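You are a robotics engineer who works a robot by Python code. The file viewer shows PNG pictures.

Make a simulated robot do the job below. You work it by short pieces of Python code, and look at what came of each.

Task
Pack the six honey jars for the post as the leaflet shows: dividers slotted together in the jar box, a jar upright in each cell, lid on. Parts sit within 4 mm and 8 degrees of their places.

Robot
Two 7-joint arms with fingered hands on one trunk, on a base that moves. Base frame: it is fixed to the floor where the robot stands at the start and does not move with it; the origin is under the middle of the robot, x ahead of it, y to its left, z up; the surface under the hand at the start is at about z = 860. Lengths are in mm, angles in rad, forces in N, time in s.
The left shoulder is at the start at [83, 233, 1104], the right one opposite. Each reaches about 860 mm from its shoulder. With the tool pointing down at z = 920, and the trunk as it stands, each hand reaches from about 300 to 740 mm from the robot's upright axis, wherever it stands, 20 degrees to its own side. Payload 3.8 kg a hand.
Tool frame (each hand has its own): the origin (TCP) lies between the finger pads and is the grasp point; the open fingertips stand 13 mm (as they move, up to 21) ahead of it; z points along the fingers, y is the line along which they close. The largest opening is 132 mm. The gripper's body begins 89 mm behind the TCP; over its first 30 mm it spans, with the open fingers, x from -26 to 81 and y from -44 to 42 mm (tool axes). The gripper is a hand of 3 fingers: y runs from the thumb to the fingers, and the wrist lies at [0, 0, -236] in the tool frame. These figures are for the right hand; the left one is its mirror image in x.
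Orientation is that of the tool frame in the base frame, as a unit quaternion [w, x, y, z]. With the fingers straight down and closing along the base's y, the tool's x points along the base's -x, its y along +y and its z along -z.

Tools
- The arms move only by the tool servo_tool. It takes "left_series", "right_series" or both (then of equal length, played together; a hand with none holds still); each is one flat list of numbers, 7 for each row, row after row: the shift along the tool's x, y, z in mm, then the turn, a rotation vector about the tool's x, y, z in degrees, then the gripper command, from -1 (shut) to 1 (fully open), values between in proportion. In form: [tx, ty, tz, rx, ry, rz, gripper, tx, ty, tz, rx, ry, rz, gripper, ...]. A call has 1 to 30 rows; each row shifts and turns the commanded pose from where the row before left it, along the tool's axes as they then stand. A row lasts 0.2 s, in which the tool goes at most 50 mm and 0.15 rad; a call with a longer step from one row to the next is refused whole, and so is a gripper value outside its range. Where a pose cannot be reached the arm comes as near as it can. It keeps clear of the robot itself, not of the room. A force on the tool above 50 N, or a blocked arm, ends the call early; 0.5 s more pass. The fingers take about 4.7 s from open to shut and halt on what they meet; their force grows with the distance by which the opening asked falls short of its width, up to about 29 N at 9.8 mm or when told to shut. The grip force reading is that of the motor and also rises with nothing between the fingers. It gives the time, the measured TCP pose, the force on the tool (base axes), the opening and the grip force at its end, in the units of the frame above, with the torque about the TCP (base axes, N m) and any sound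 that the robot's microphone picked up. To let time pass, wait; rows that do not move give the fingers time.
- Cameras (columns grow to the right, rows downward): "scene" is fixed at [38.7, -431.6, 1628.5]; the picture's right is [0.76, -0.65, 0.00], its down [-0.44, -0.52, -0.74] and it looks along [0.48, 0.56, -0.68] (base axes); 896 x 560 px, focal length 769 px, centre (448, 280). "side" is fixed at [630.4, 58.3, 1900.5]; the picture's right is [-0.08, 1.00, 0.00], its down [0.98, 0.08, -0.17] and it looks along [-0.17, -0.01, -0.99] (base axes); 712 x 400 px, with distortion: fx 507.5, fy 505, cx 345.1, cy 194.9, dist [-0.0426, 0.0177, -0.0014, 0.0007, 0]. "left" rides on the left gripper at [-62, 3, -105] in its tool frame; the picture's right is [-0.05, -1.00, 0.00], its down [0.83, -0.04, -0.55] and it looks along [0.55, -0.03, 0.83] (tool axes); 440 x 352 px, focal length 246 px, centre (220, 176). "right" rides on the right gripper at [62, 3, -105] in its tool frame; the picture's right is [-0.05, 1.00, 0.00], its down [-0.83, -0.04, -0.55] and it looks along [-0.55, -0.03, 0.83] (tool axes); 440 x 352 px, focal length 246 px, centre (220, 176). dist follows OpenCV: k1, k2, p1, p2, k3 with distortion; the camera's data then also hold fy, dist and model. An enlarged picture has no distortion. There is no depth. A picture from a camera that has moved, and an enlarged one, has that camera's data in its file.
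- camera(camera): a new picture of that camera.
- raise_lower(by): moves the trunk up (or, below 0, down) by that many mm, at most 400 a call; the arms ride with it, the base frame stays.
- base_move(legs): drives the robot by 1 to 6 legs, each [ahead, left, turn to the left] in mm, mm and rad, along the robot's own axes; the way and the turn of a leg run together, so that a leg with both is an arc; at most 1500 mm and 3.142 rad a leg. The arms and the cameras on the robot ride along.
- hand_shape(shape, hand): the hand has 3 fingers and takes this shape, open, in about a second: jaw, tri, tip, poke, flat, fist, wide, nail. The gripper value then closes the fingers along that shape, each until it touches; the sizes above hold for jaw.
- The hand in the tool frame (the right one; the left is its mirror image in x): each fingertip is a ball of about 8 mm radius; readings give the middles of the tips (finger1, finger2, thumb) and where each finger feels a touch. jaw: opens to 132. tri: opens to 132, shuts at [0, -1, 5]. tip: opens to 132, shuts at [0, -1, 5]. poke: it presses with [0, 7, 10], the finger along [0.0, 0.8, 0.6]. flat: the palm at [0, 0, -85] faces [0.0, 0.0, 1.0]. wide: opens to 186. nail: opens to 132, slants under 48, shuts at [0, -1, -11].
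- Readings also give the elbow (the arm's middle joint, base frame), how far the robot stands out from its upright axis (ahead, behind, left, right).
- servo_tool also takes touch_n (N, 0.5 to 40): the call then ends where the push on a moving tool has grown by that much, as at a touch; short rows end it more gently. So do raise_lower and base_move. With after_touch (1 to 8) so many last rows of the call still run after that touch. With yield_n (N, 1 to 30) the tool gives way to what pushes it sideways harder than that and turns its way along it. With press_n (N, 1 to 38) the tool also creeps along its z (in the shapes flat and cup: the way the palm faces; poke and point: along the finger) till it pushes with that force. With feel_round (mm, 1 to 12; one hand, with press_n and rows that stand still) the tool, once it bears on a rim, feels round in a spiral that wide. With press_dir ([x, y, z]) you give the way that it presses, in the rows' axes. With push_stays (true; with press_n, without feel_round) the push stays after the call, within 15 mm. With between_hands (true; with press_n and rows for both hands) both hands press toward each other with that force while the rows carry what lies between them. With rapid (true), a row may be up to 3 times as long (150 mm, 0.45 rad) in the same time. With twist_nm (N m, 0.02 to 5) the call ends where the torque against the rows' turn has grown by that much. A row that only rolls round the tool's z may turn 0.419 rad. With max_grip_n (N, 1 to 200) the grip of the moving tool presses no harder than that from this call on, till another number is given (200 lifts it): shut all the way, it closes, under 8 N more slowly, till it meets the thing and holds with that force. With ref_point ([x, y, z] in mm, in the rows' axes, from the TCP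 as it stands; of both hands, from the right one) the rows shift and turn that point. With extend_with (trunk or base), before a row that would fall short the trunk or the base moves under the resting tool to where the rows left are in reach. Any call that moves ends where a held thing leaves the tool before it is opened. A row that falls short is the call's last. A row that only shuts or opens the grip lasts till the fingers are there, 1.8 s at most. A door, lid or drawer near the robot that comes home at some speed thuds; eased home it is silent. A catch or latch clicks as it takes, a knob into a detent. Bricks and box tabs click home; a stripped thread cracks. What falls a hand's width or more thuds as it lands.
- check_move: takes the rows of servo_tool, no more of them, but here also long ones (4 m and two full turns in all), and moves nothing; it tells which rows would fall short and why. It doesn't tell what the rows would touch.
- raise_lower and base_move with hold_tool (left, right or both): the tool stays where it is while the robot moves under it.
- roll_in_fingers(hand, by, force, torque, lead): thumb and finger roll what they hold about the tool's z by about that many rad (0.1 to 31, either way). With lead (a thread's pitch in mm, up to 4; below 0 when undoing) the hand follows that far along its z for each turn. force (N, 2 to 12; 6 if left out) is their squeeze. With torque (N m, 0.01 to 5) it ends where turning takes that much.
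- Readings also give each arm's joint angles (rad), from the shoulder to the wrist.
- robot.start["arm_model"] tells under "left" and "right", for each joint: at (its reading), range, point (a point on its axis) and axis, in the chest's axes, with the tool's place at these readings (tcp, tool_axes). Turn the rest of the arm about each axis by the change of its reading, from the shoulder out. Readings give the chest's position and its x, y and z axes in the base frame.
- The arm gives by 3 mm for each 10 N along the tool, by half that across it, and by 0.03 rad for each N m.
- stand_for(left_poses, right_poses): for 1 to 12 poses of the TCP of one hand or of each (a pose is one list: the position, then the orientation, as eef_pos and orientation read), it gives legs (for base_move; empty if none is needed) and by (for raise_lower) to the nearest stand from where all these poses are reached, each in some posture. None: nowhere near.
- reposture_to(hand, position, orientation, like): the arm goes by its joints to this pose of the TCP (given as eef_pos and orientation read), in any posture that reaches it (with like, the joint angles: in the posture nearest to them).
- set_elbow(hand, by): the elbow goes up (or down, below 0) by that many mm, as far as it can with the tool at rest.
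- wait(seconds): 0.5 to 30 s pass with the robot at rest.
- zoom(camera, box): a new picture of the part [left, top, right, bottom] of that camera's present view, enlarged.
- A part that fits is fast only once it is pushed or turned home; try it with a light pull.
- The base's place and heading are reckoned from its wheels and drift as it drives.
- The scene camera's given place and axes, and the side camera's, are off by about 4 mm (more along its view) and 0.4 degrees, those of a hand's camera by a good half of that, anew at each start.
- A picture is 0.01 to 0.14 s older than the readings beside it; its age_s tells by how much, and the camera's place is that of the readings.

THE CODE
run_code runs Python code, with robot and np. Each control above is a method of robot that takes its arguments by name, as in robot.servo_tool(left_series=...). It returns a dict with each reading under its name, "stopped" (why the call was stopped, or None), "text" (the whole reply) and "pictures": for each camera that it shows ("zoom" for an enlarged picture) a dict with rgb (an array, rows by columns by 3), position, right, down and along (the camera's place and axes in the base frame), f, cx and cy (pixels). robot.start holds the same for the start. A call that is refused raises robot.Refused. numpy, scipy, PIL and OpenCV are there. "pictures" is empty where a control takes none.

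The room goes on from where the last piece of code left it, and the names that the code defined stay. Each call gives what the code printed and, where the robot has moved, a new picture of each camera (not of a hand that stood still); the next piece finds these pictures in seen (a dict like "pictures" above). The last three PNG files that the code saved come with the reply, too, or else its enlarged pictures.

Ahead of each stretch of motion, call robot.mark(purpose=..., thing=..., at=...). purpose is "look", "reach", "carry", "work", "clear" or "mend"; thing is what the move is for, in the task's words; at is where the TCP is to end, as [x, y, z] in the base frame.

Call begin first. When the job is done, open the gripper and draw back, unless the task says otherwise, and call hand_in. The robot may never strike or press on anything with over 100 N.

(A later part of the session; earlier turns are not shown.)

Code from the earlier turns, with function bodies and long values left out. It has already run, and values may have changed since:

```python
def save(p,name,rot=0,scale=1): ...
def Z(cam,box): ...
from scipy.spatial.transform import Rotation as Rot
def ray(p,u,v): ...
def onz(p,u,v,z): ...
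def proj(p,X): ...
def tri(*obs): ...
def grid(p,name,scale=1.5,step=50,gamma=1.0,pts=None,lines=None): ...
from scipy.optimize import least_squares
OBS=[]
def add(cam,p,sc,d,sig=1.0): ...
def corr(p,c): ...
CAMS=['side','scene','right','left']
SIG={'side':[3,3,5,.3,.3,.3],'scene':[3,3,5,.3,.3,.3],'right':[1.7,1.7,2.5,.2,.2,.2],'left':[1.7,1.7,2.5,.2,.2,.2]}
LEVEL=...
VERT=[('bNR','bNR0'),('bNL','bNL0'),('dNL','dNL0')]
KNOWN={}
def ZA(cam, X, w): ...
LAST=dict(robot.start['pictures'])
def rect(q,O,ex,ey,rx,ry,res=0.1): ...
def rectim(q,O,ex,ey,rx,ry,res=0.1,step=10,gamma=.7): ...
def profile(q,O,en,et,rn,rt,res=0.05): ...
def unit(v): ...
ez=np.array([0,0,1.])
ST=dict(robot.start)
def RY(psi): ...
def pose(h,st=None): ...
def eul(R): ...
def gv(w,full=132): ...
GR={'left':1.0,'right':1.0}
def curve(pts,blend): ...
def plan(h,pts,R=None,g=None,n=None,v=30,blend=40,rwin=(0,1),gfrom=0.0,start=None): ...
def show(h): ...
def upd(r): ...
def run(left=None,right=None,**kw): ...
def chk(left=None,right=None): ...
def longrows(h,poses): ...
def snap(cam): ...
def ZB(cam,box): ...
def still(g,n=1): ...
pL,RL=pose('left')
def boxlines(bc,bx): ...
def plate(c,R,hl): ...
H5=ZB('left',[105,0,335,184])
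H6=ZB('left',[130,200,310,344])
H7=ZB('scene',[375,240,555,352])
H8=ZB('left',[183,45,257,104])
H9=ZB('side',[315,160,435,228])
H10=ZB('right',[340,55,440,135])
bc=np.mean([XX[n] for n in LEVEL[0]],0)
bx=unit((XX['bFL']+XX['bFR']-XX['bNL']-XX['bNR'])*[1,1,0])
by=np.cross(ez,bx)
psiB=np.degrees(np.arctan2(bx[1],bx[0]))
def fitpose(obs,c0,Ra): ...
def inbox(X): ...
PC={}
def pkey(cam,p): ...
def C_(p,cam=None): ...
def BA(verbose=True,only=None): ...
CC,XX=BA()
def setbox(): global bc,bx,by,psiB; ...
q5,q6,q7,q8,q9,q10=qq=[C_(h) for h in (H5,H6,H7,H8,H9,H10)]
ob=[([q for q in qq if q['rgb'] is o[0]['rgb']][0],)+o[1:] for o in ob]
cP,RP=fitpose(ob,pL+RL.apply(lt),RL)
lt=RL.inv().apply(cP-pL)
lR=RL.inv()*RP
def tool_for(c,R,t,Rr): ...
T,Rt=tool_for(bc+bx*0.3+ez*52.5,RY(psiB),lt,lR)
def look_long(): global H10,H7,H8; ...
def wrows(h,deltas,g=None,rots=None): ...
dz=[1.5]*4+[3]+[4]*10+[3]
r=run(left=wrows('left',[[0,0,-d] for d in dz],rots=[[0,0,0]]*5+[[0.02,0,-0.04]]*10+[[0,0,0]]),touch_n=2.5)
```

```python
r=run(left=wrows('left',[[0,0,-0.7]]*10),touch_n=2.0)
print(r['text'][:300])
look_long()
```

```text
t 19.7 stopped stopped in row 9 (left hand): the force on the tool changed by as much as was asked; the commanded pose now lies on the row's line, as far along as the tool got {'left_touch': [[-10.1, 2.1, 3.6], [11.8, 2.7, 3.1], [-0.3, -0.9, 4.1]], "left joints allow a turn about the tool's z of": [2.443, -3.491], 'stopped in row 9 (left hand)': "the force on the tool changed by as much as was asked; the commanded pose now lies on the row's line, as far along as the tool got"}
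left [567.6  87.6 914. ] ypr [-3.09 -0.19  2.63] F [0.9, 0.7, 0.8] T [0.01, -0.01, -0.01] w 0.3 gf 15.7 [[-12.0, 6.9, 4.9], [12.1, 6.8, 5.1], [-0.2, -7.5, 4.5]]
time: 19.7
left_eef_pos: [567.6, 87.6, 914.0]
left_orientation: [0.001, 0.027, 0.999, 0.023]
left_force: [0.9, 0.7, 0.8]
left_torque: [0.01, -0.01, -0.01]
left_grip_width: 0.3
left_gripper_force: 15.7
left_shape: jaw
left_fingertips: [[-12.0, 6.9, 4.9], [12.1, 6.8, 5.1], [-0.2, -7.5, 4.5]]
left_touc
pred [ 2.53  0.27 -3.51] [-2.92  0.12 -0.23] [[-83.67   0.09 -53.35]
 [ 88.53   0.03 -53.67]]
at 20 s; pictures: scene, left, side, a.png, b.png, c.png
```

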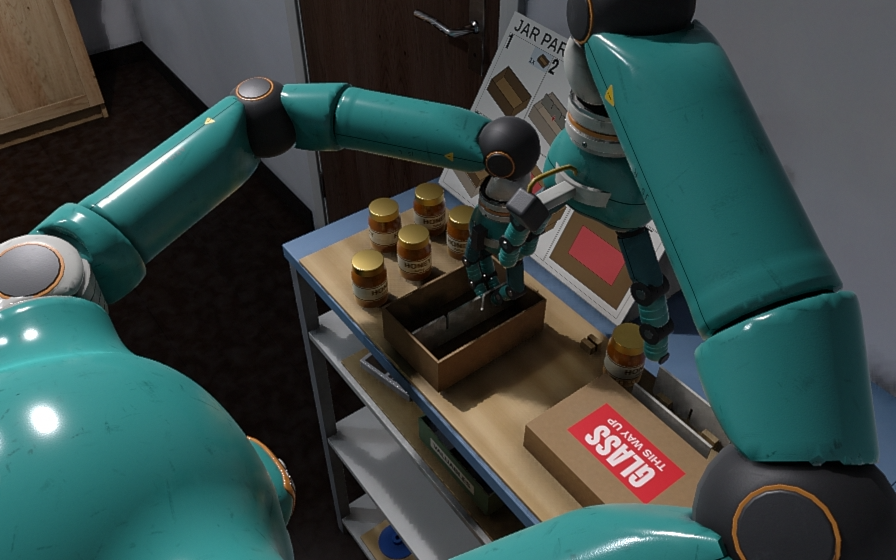

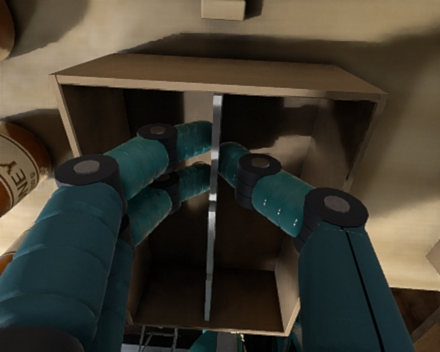

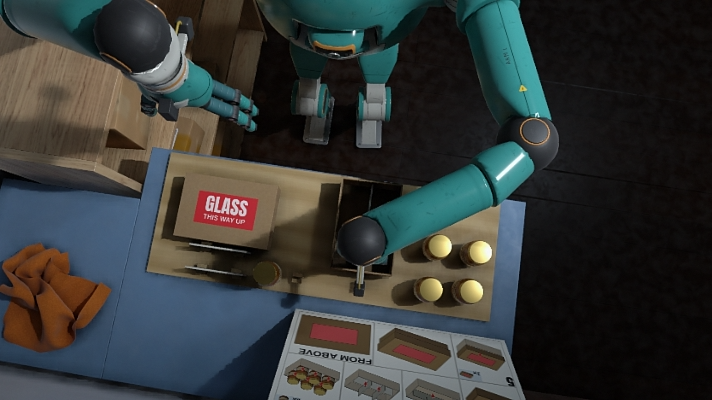

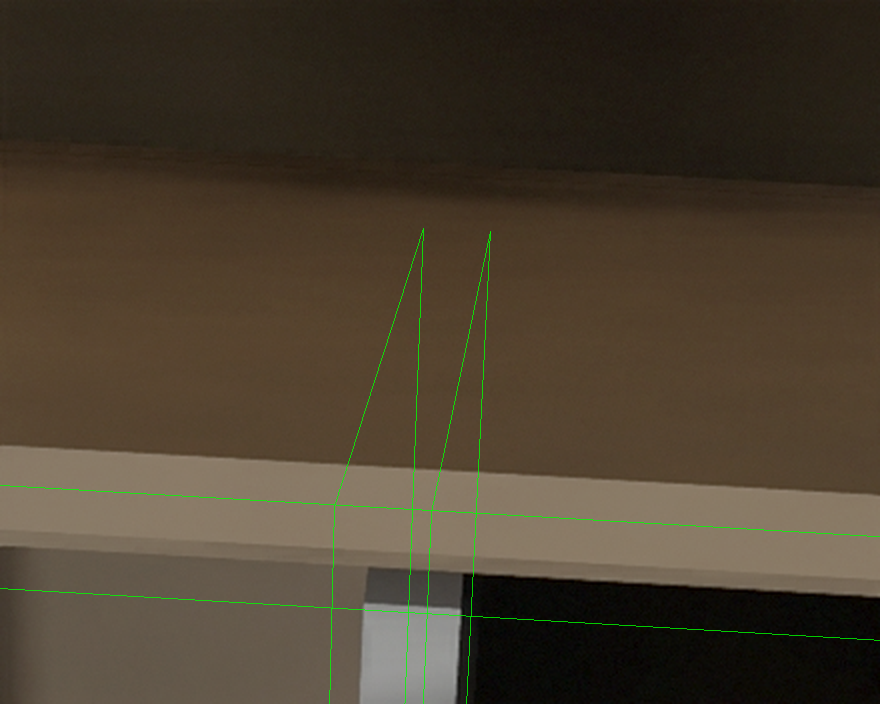

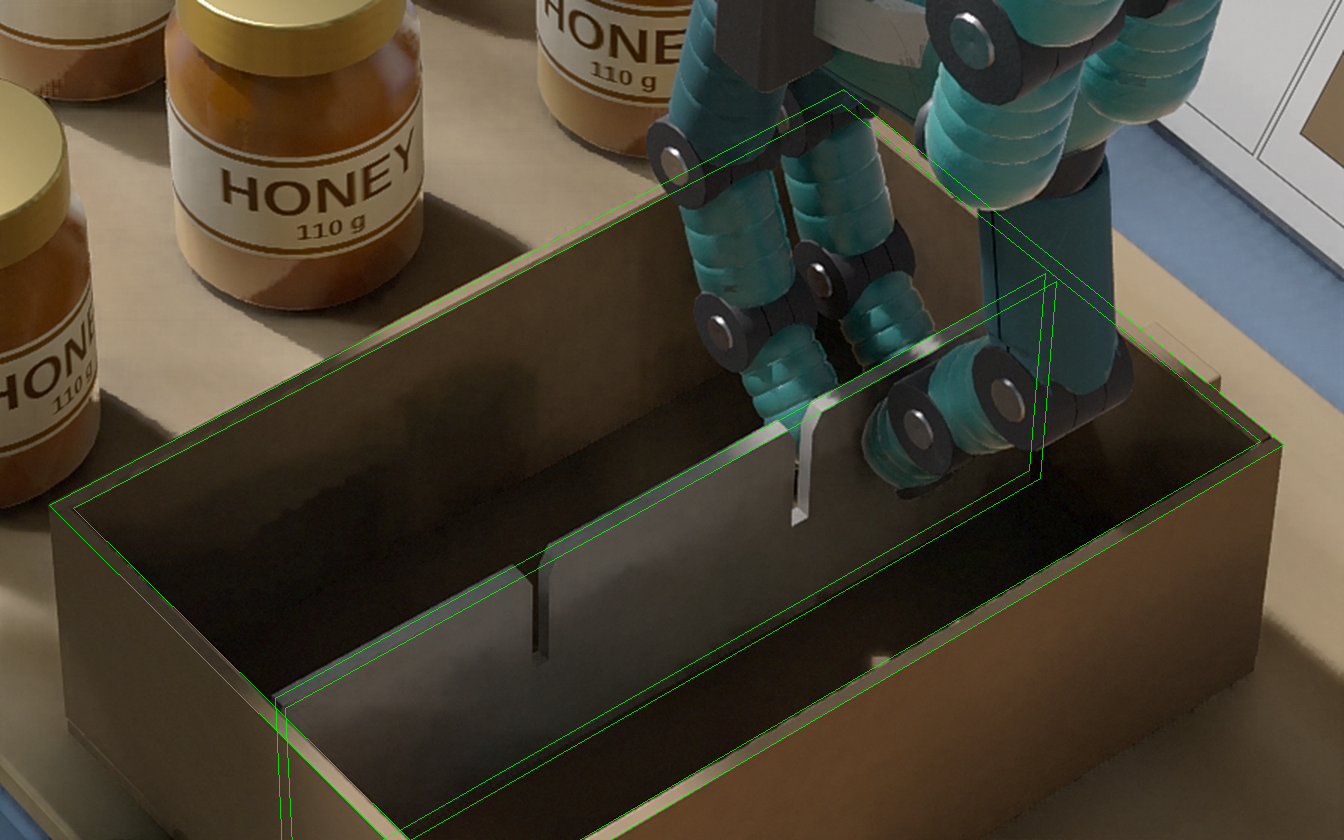

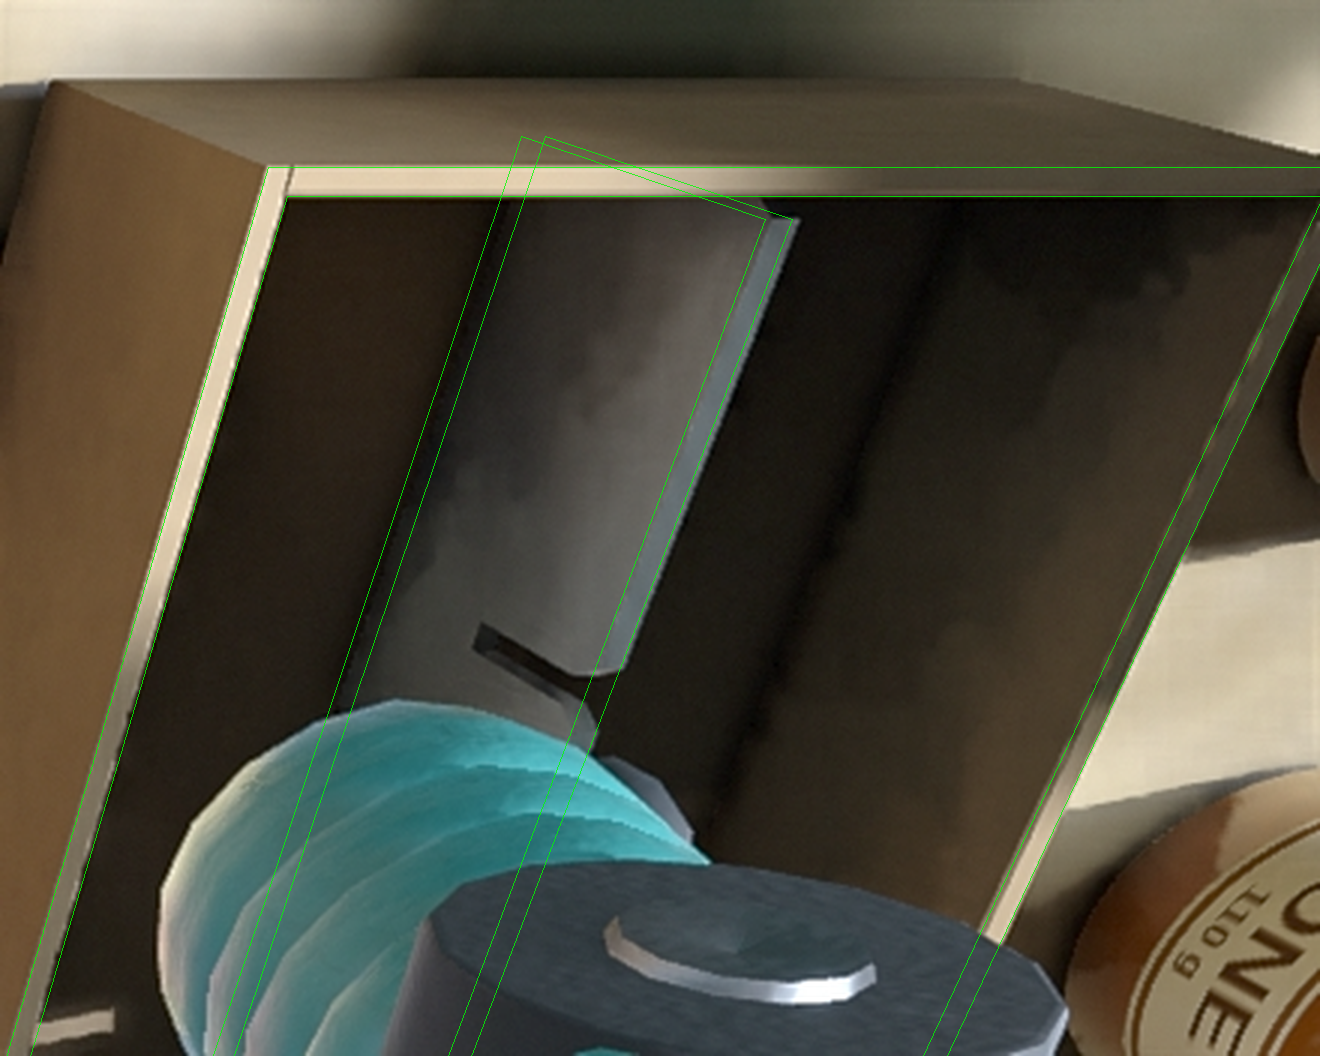

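```python
robot.mark(purpose='clear',thing='long divider',at=[566.0,87.5,965.0])
r=run(left=still(gv(15),2))
for c in ('left','scene'): snap(c)
H8=ZB('left',[120,60,320,340]);grid(C_(H8),'a.png',3,gamma=.6,step=0)
H7=ZB('scene',[375,240,555,352]);grid(C_(H7),'b.png',1.5,gamma=.55,step=0)
```

```text
t 21.1 stopped None {'left_mean force': [-0.07, -0.07, 0.33], 'right_mean force': [-0.12, 0.04, -0.25], "left joints allow a turn about the tool's z of": [2.443, -3.491]}
left [567.7  87.6 913.8] ypr [-3.09 -0.19  2.63] F [0.5, 0.9, 0.3] T [0.02, -0.03, -0.01] w 15.4 gf 0.1 [[-11.9, 14.9, 4.9], [12.0, 14.1, 4.0], [0.7, -16.1, 4.2]]
at 21 s; pictures: scene, left, side, a.png, b.png
```

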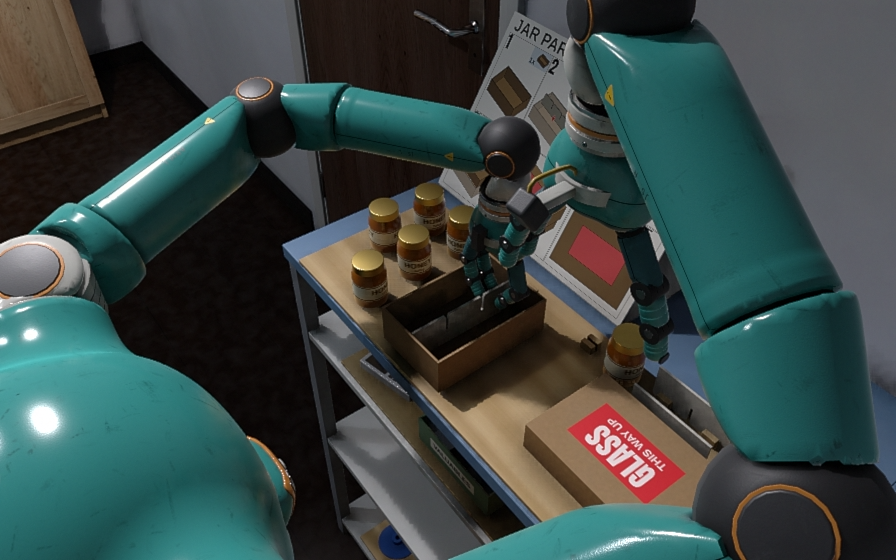

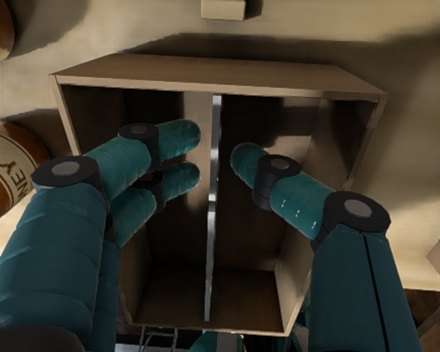

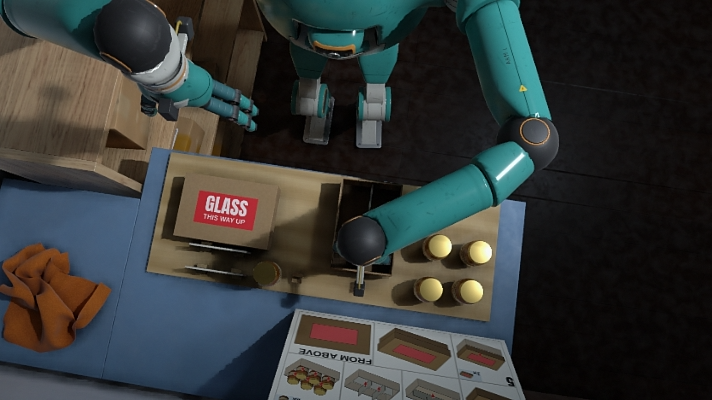

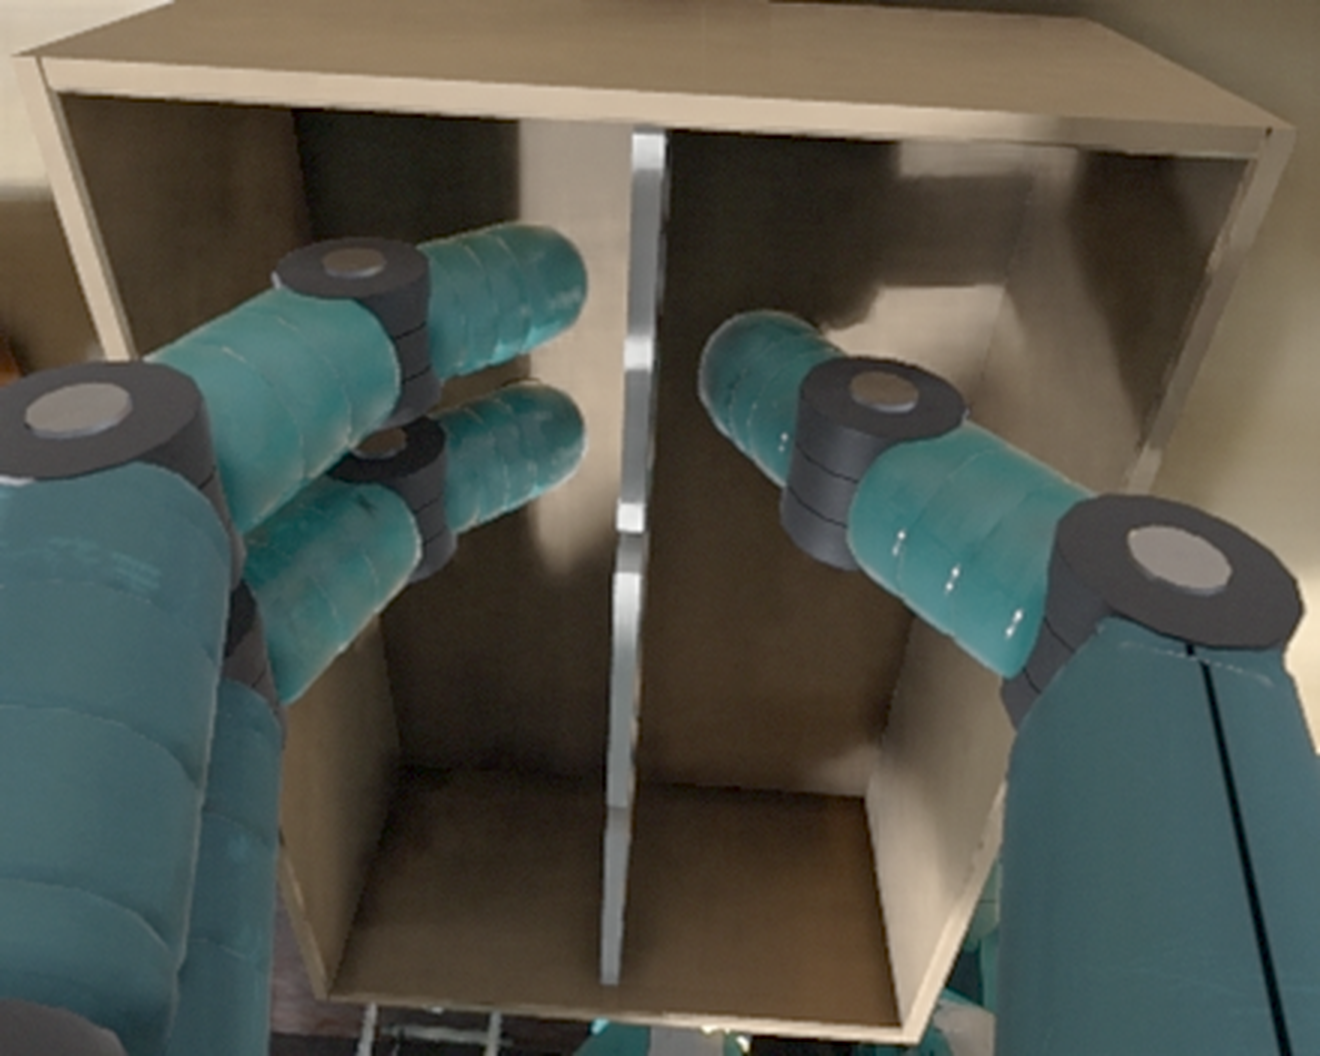

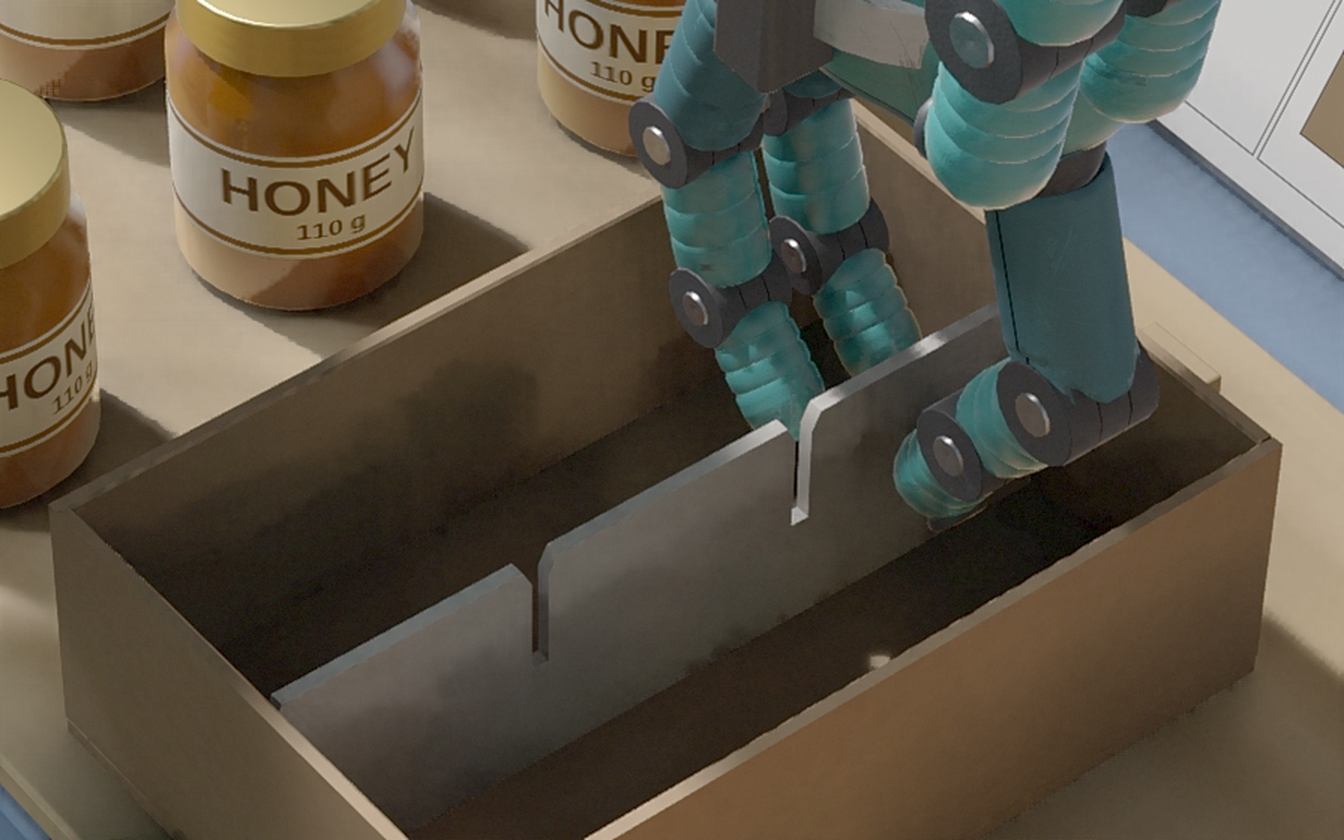

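```python
add('left',H8,3,dict(bFL=(15,54),bFR=(1296,129),bNL=(314,1000),bNR=(921,1043),mF=(649,134),m1=(631,531),m2=(628,573),m3=(618,806),mN=(610,984)),0.9)
add('scene',H7,1.5,dict(m1=(820,403),m2=(784,425),m3=(555,546),m4=(515,569),mN=(276,699)),0.9)
sB=(XX['BL']+XX['BR'])/2;sxB=unit((XX['BL']-XX['BR'])*[1,1,0]);psiS=np.degrees(np.arctan2(sxB[1],sxB[0]))
gB=sB-sxB*29.3;print(gB,psiS)
j=XX['j4']
robot.mark(purpose='clear',thing='long divider',at=[566.0,87.5,960.0])
r=run(left=wrows('left',[[0,0,5],[0,0,9],[0,0,14],[0,0,18]]))
robot.mark(purpose='reach',thing='short divider',at=[float(gB[0]),float(gB[1]),910.0])
pL,RL=pose('left')
Lr_=plan('left',[[pL[0],pL[1],1000],[j[0],j[1],1000],[j[0],j[1],985]],RY(45),gv(60),n=20,blend=30,rwin=(.1,1))
Rr_=plan('right',[[gB[0],gB[1],1020],[gB[0],gB[1],950]],RY(psiS),gv(22),n=20,rwin=(0,.85),blend=60)
chk(left=Lr_,right=Rr_)
r=run(left=Lr_,right=Rr_)
```

```text
[ 624.3 -225.9  919.4] 86.53994811991383
t 22.3 stopped None {"left joints allow a turn about the tool's z of": [2.269, -3.665]}
left [566.6  86.7 959.8] ypr [-3.21 -0.07  2.64] F [0.5, 0.2, -0.5] T [0.01, -0.01, 0.01] w 15.4 gf 0.0 [[-11.9, 14.9, 4.9], [12.0, 14.1, 4.0], [0.7, -16.1, 4.2]]
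every row is in reach
left fingertips at the last pose, as now bent (base frame): [[625.0, 236.0, 981.0], [608.0, 219.0, 980.0], [638.0, 205.0, 981.0]]
right fingertips at the last pose, as now bent (base frame): [[550.0, -234.0, 945.0], [552.0, -210.0, 945.0], [700.0, -232.0, 947.0]]
t 26.8 stopped None {"left joints allow a turn about the tool's z of": [2.793, -3.142], "right joints allow a turn about the tool's z of": [2.269, -3.665]}
left [626.5 217.3 985.9] ypr [45.03  0.13  0.32] F [-0.6, -0.3, 0.1] T [-0.02, 0.01, 0.0] w 59.5 gf 0.1 [[-11.6, 37.7, 5.7], [12.7, 36.6, 4.3], [0.1, -39.7, 3.9]]
right [ 625.4 -226.4  951.7] ypr [86.27  0.08 -0.08] F [0.1, -0.4, 0.4] T [0.01, 0.02, 0.0] w 23.2 gf 0.0 [[12.4, 19.2, 4.8], [-11.8, 19.0, 4.8], [-0.2, -20.0, 4.1]]
at 27 s; pictures: scene, right, left, side
```

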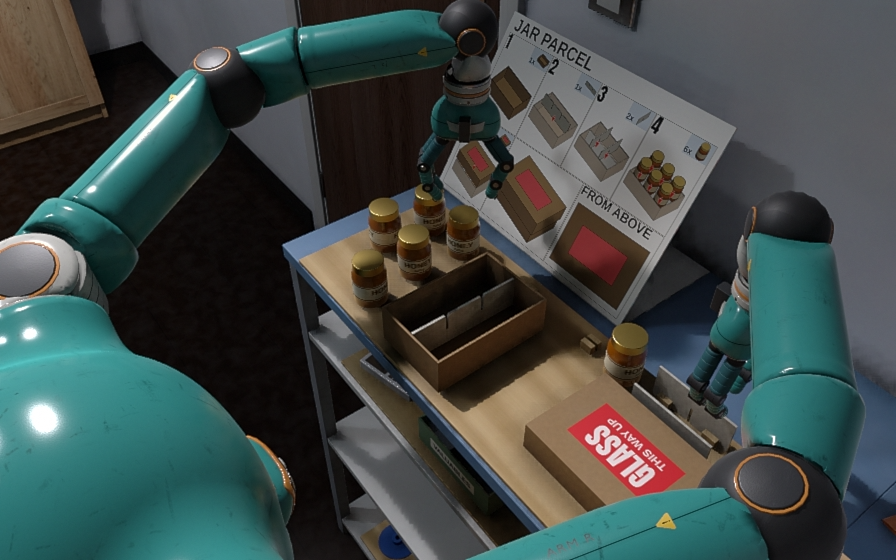

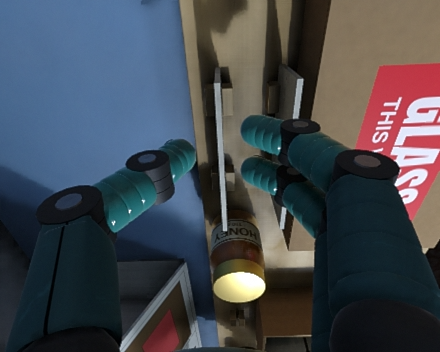

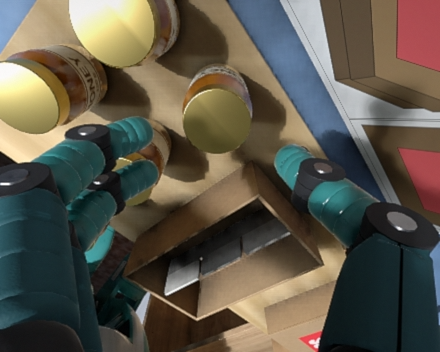

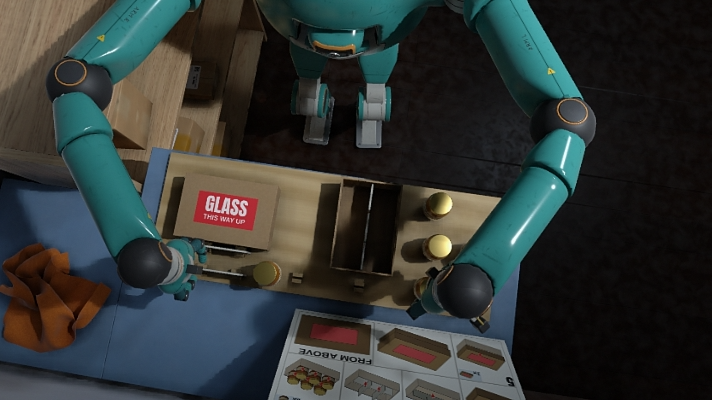

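```python
for c in seen: LAST[c]=seen[c]
K1=ZB('right',[140,50,380,310]);grid(C_(K1),'a.png',3,pts=list(XX.values()),gamma=.85,step=0)
K2=ZB('left',[115,155,330,327]);grid(C_(K2),'b.png',3,pts=[XX[n] for n in LEVEL[0]],gamma=.6,step=0)
K3=ZB('side',[320,175,420,280]);grid(C_(K3),'c.png',1.8,gamma=.55,step=0)
```

```text
at 27 s; pictures: a.png, b.png, c.png
```

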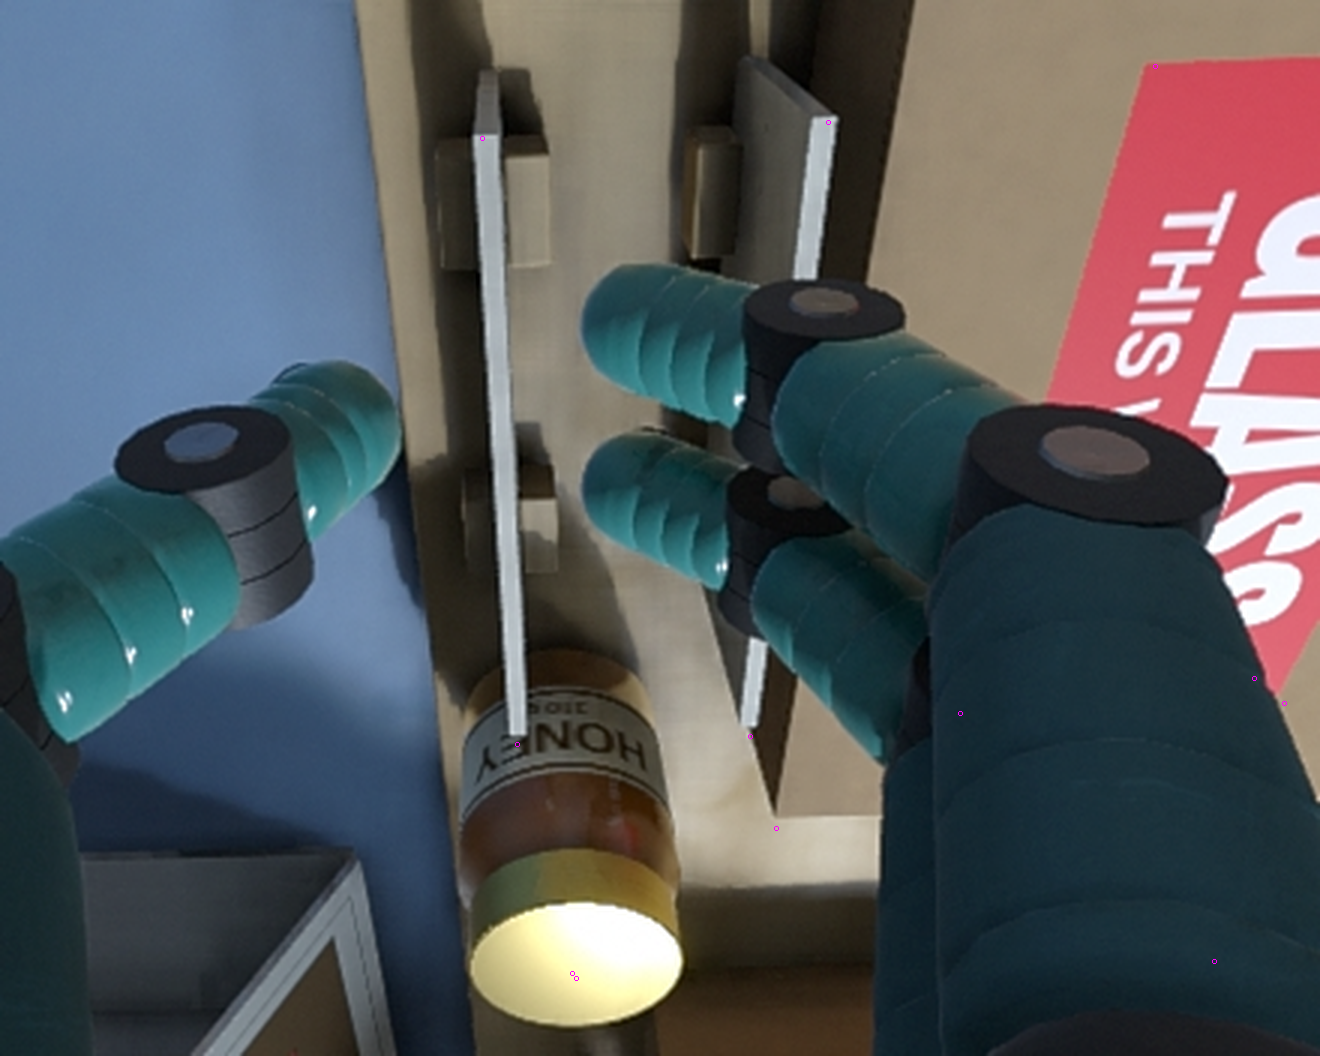

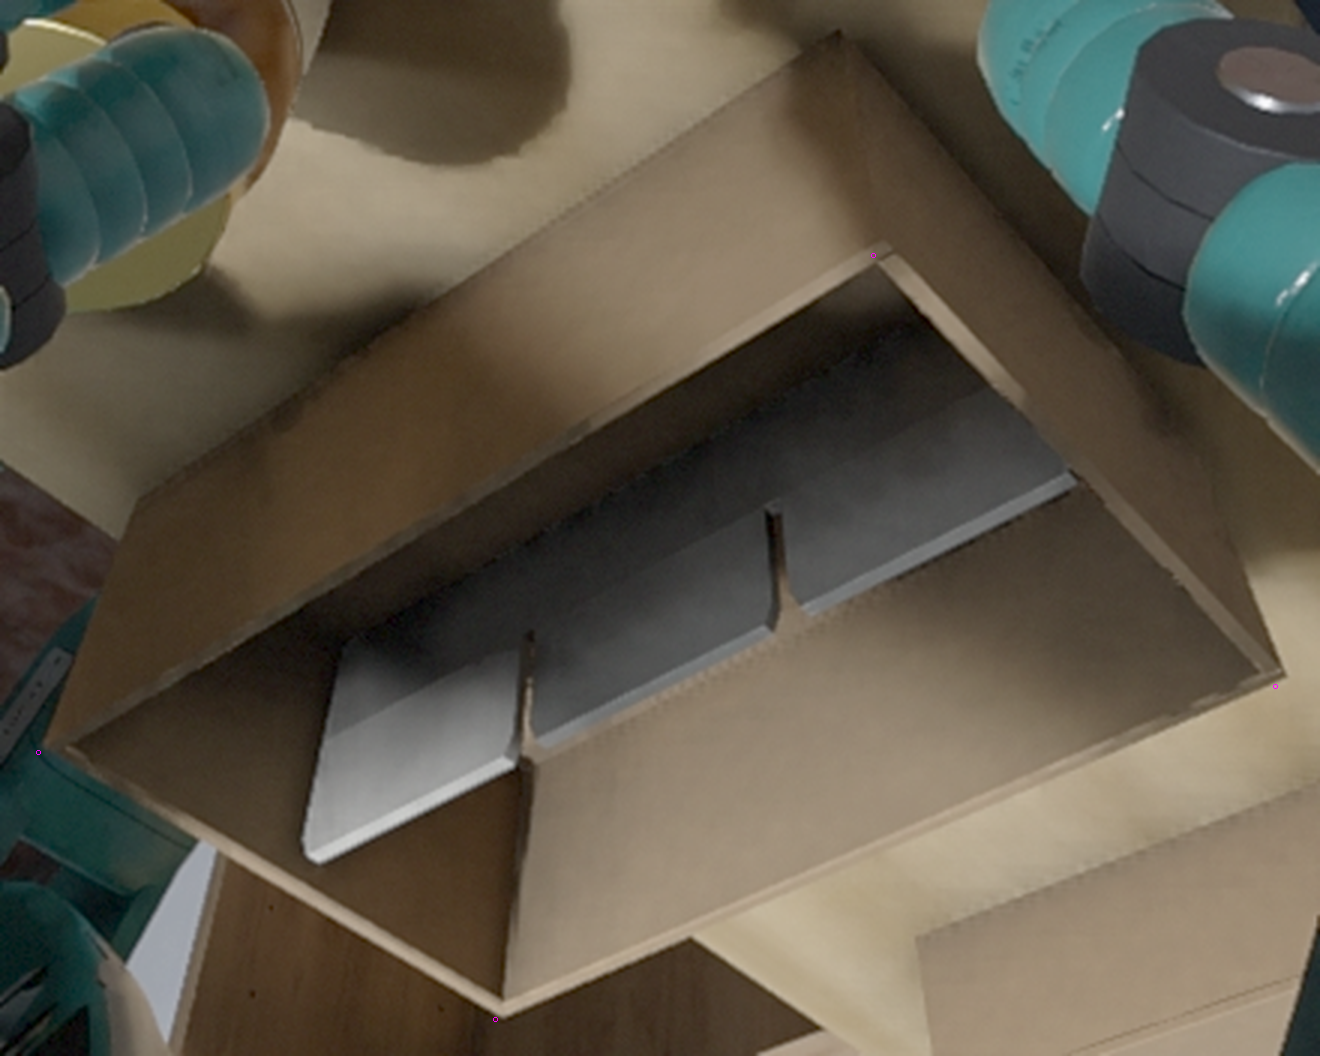

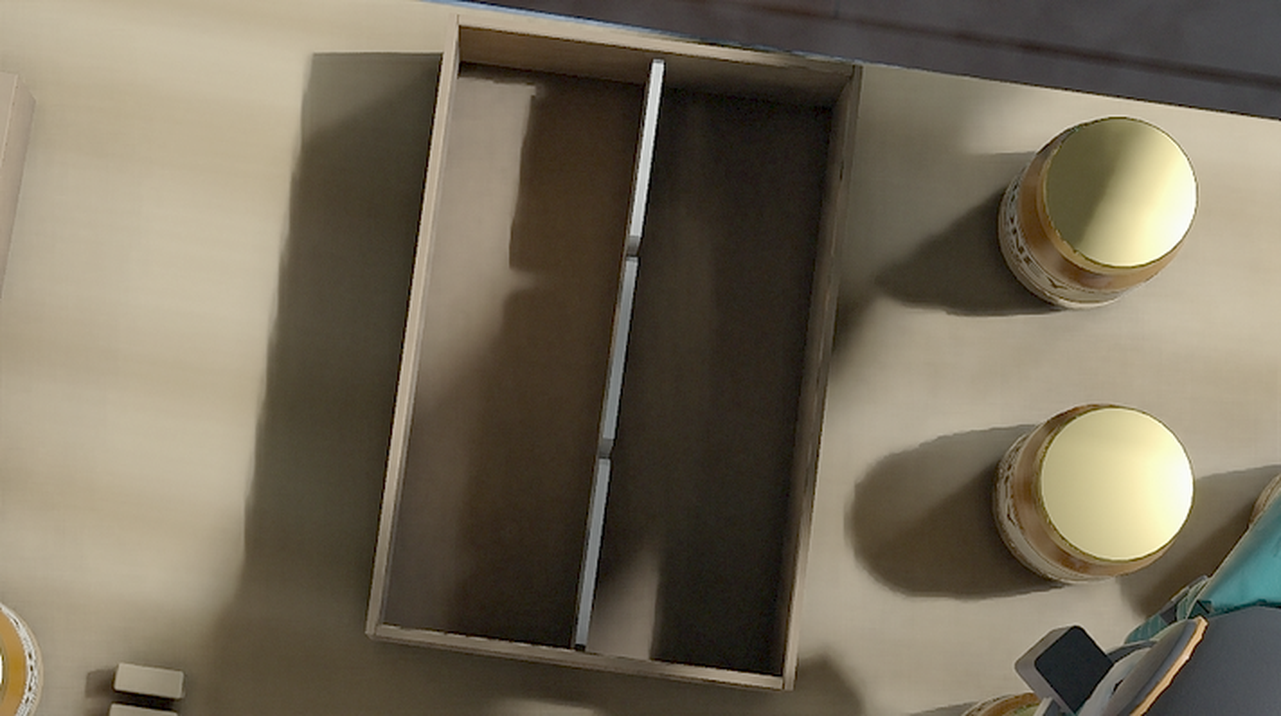

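```python
K4=ZB('scene',[470,10,750,330]);grid(C_(K4),'a.png',1.5,gamma=.85,step=0)
K5=ZB('right',[150,55,330,200]);pR,RR=pose('right');grid(C_(K5),'b.png',3,pts=[pR+RR.apply(t) for t in ST['right_fingertips']],gamma=.85,step=0)
K6=ZB('scene',[590,310,770,440]);grid(C_(K6),'c.png',1.5,pts=[pR+RR.apply(t) for t in ST['right_fingertips']],gamma=.7,step=0)
```

```text
at 27 s; pictures: a.png, b.png, c.png
```

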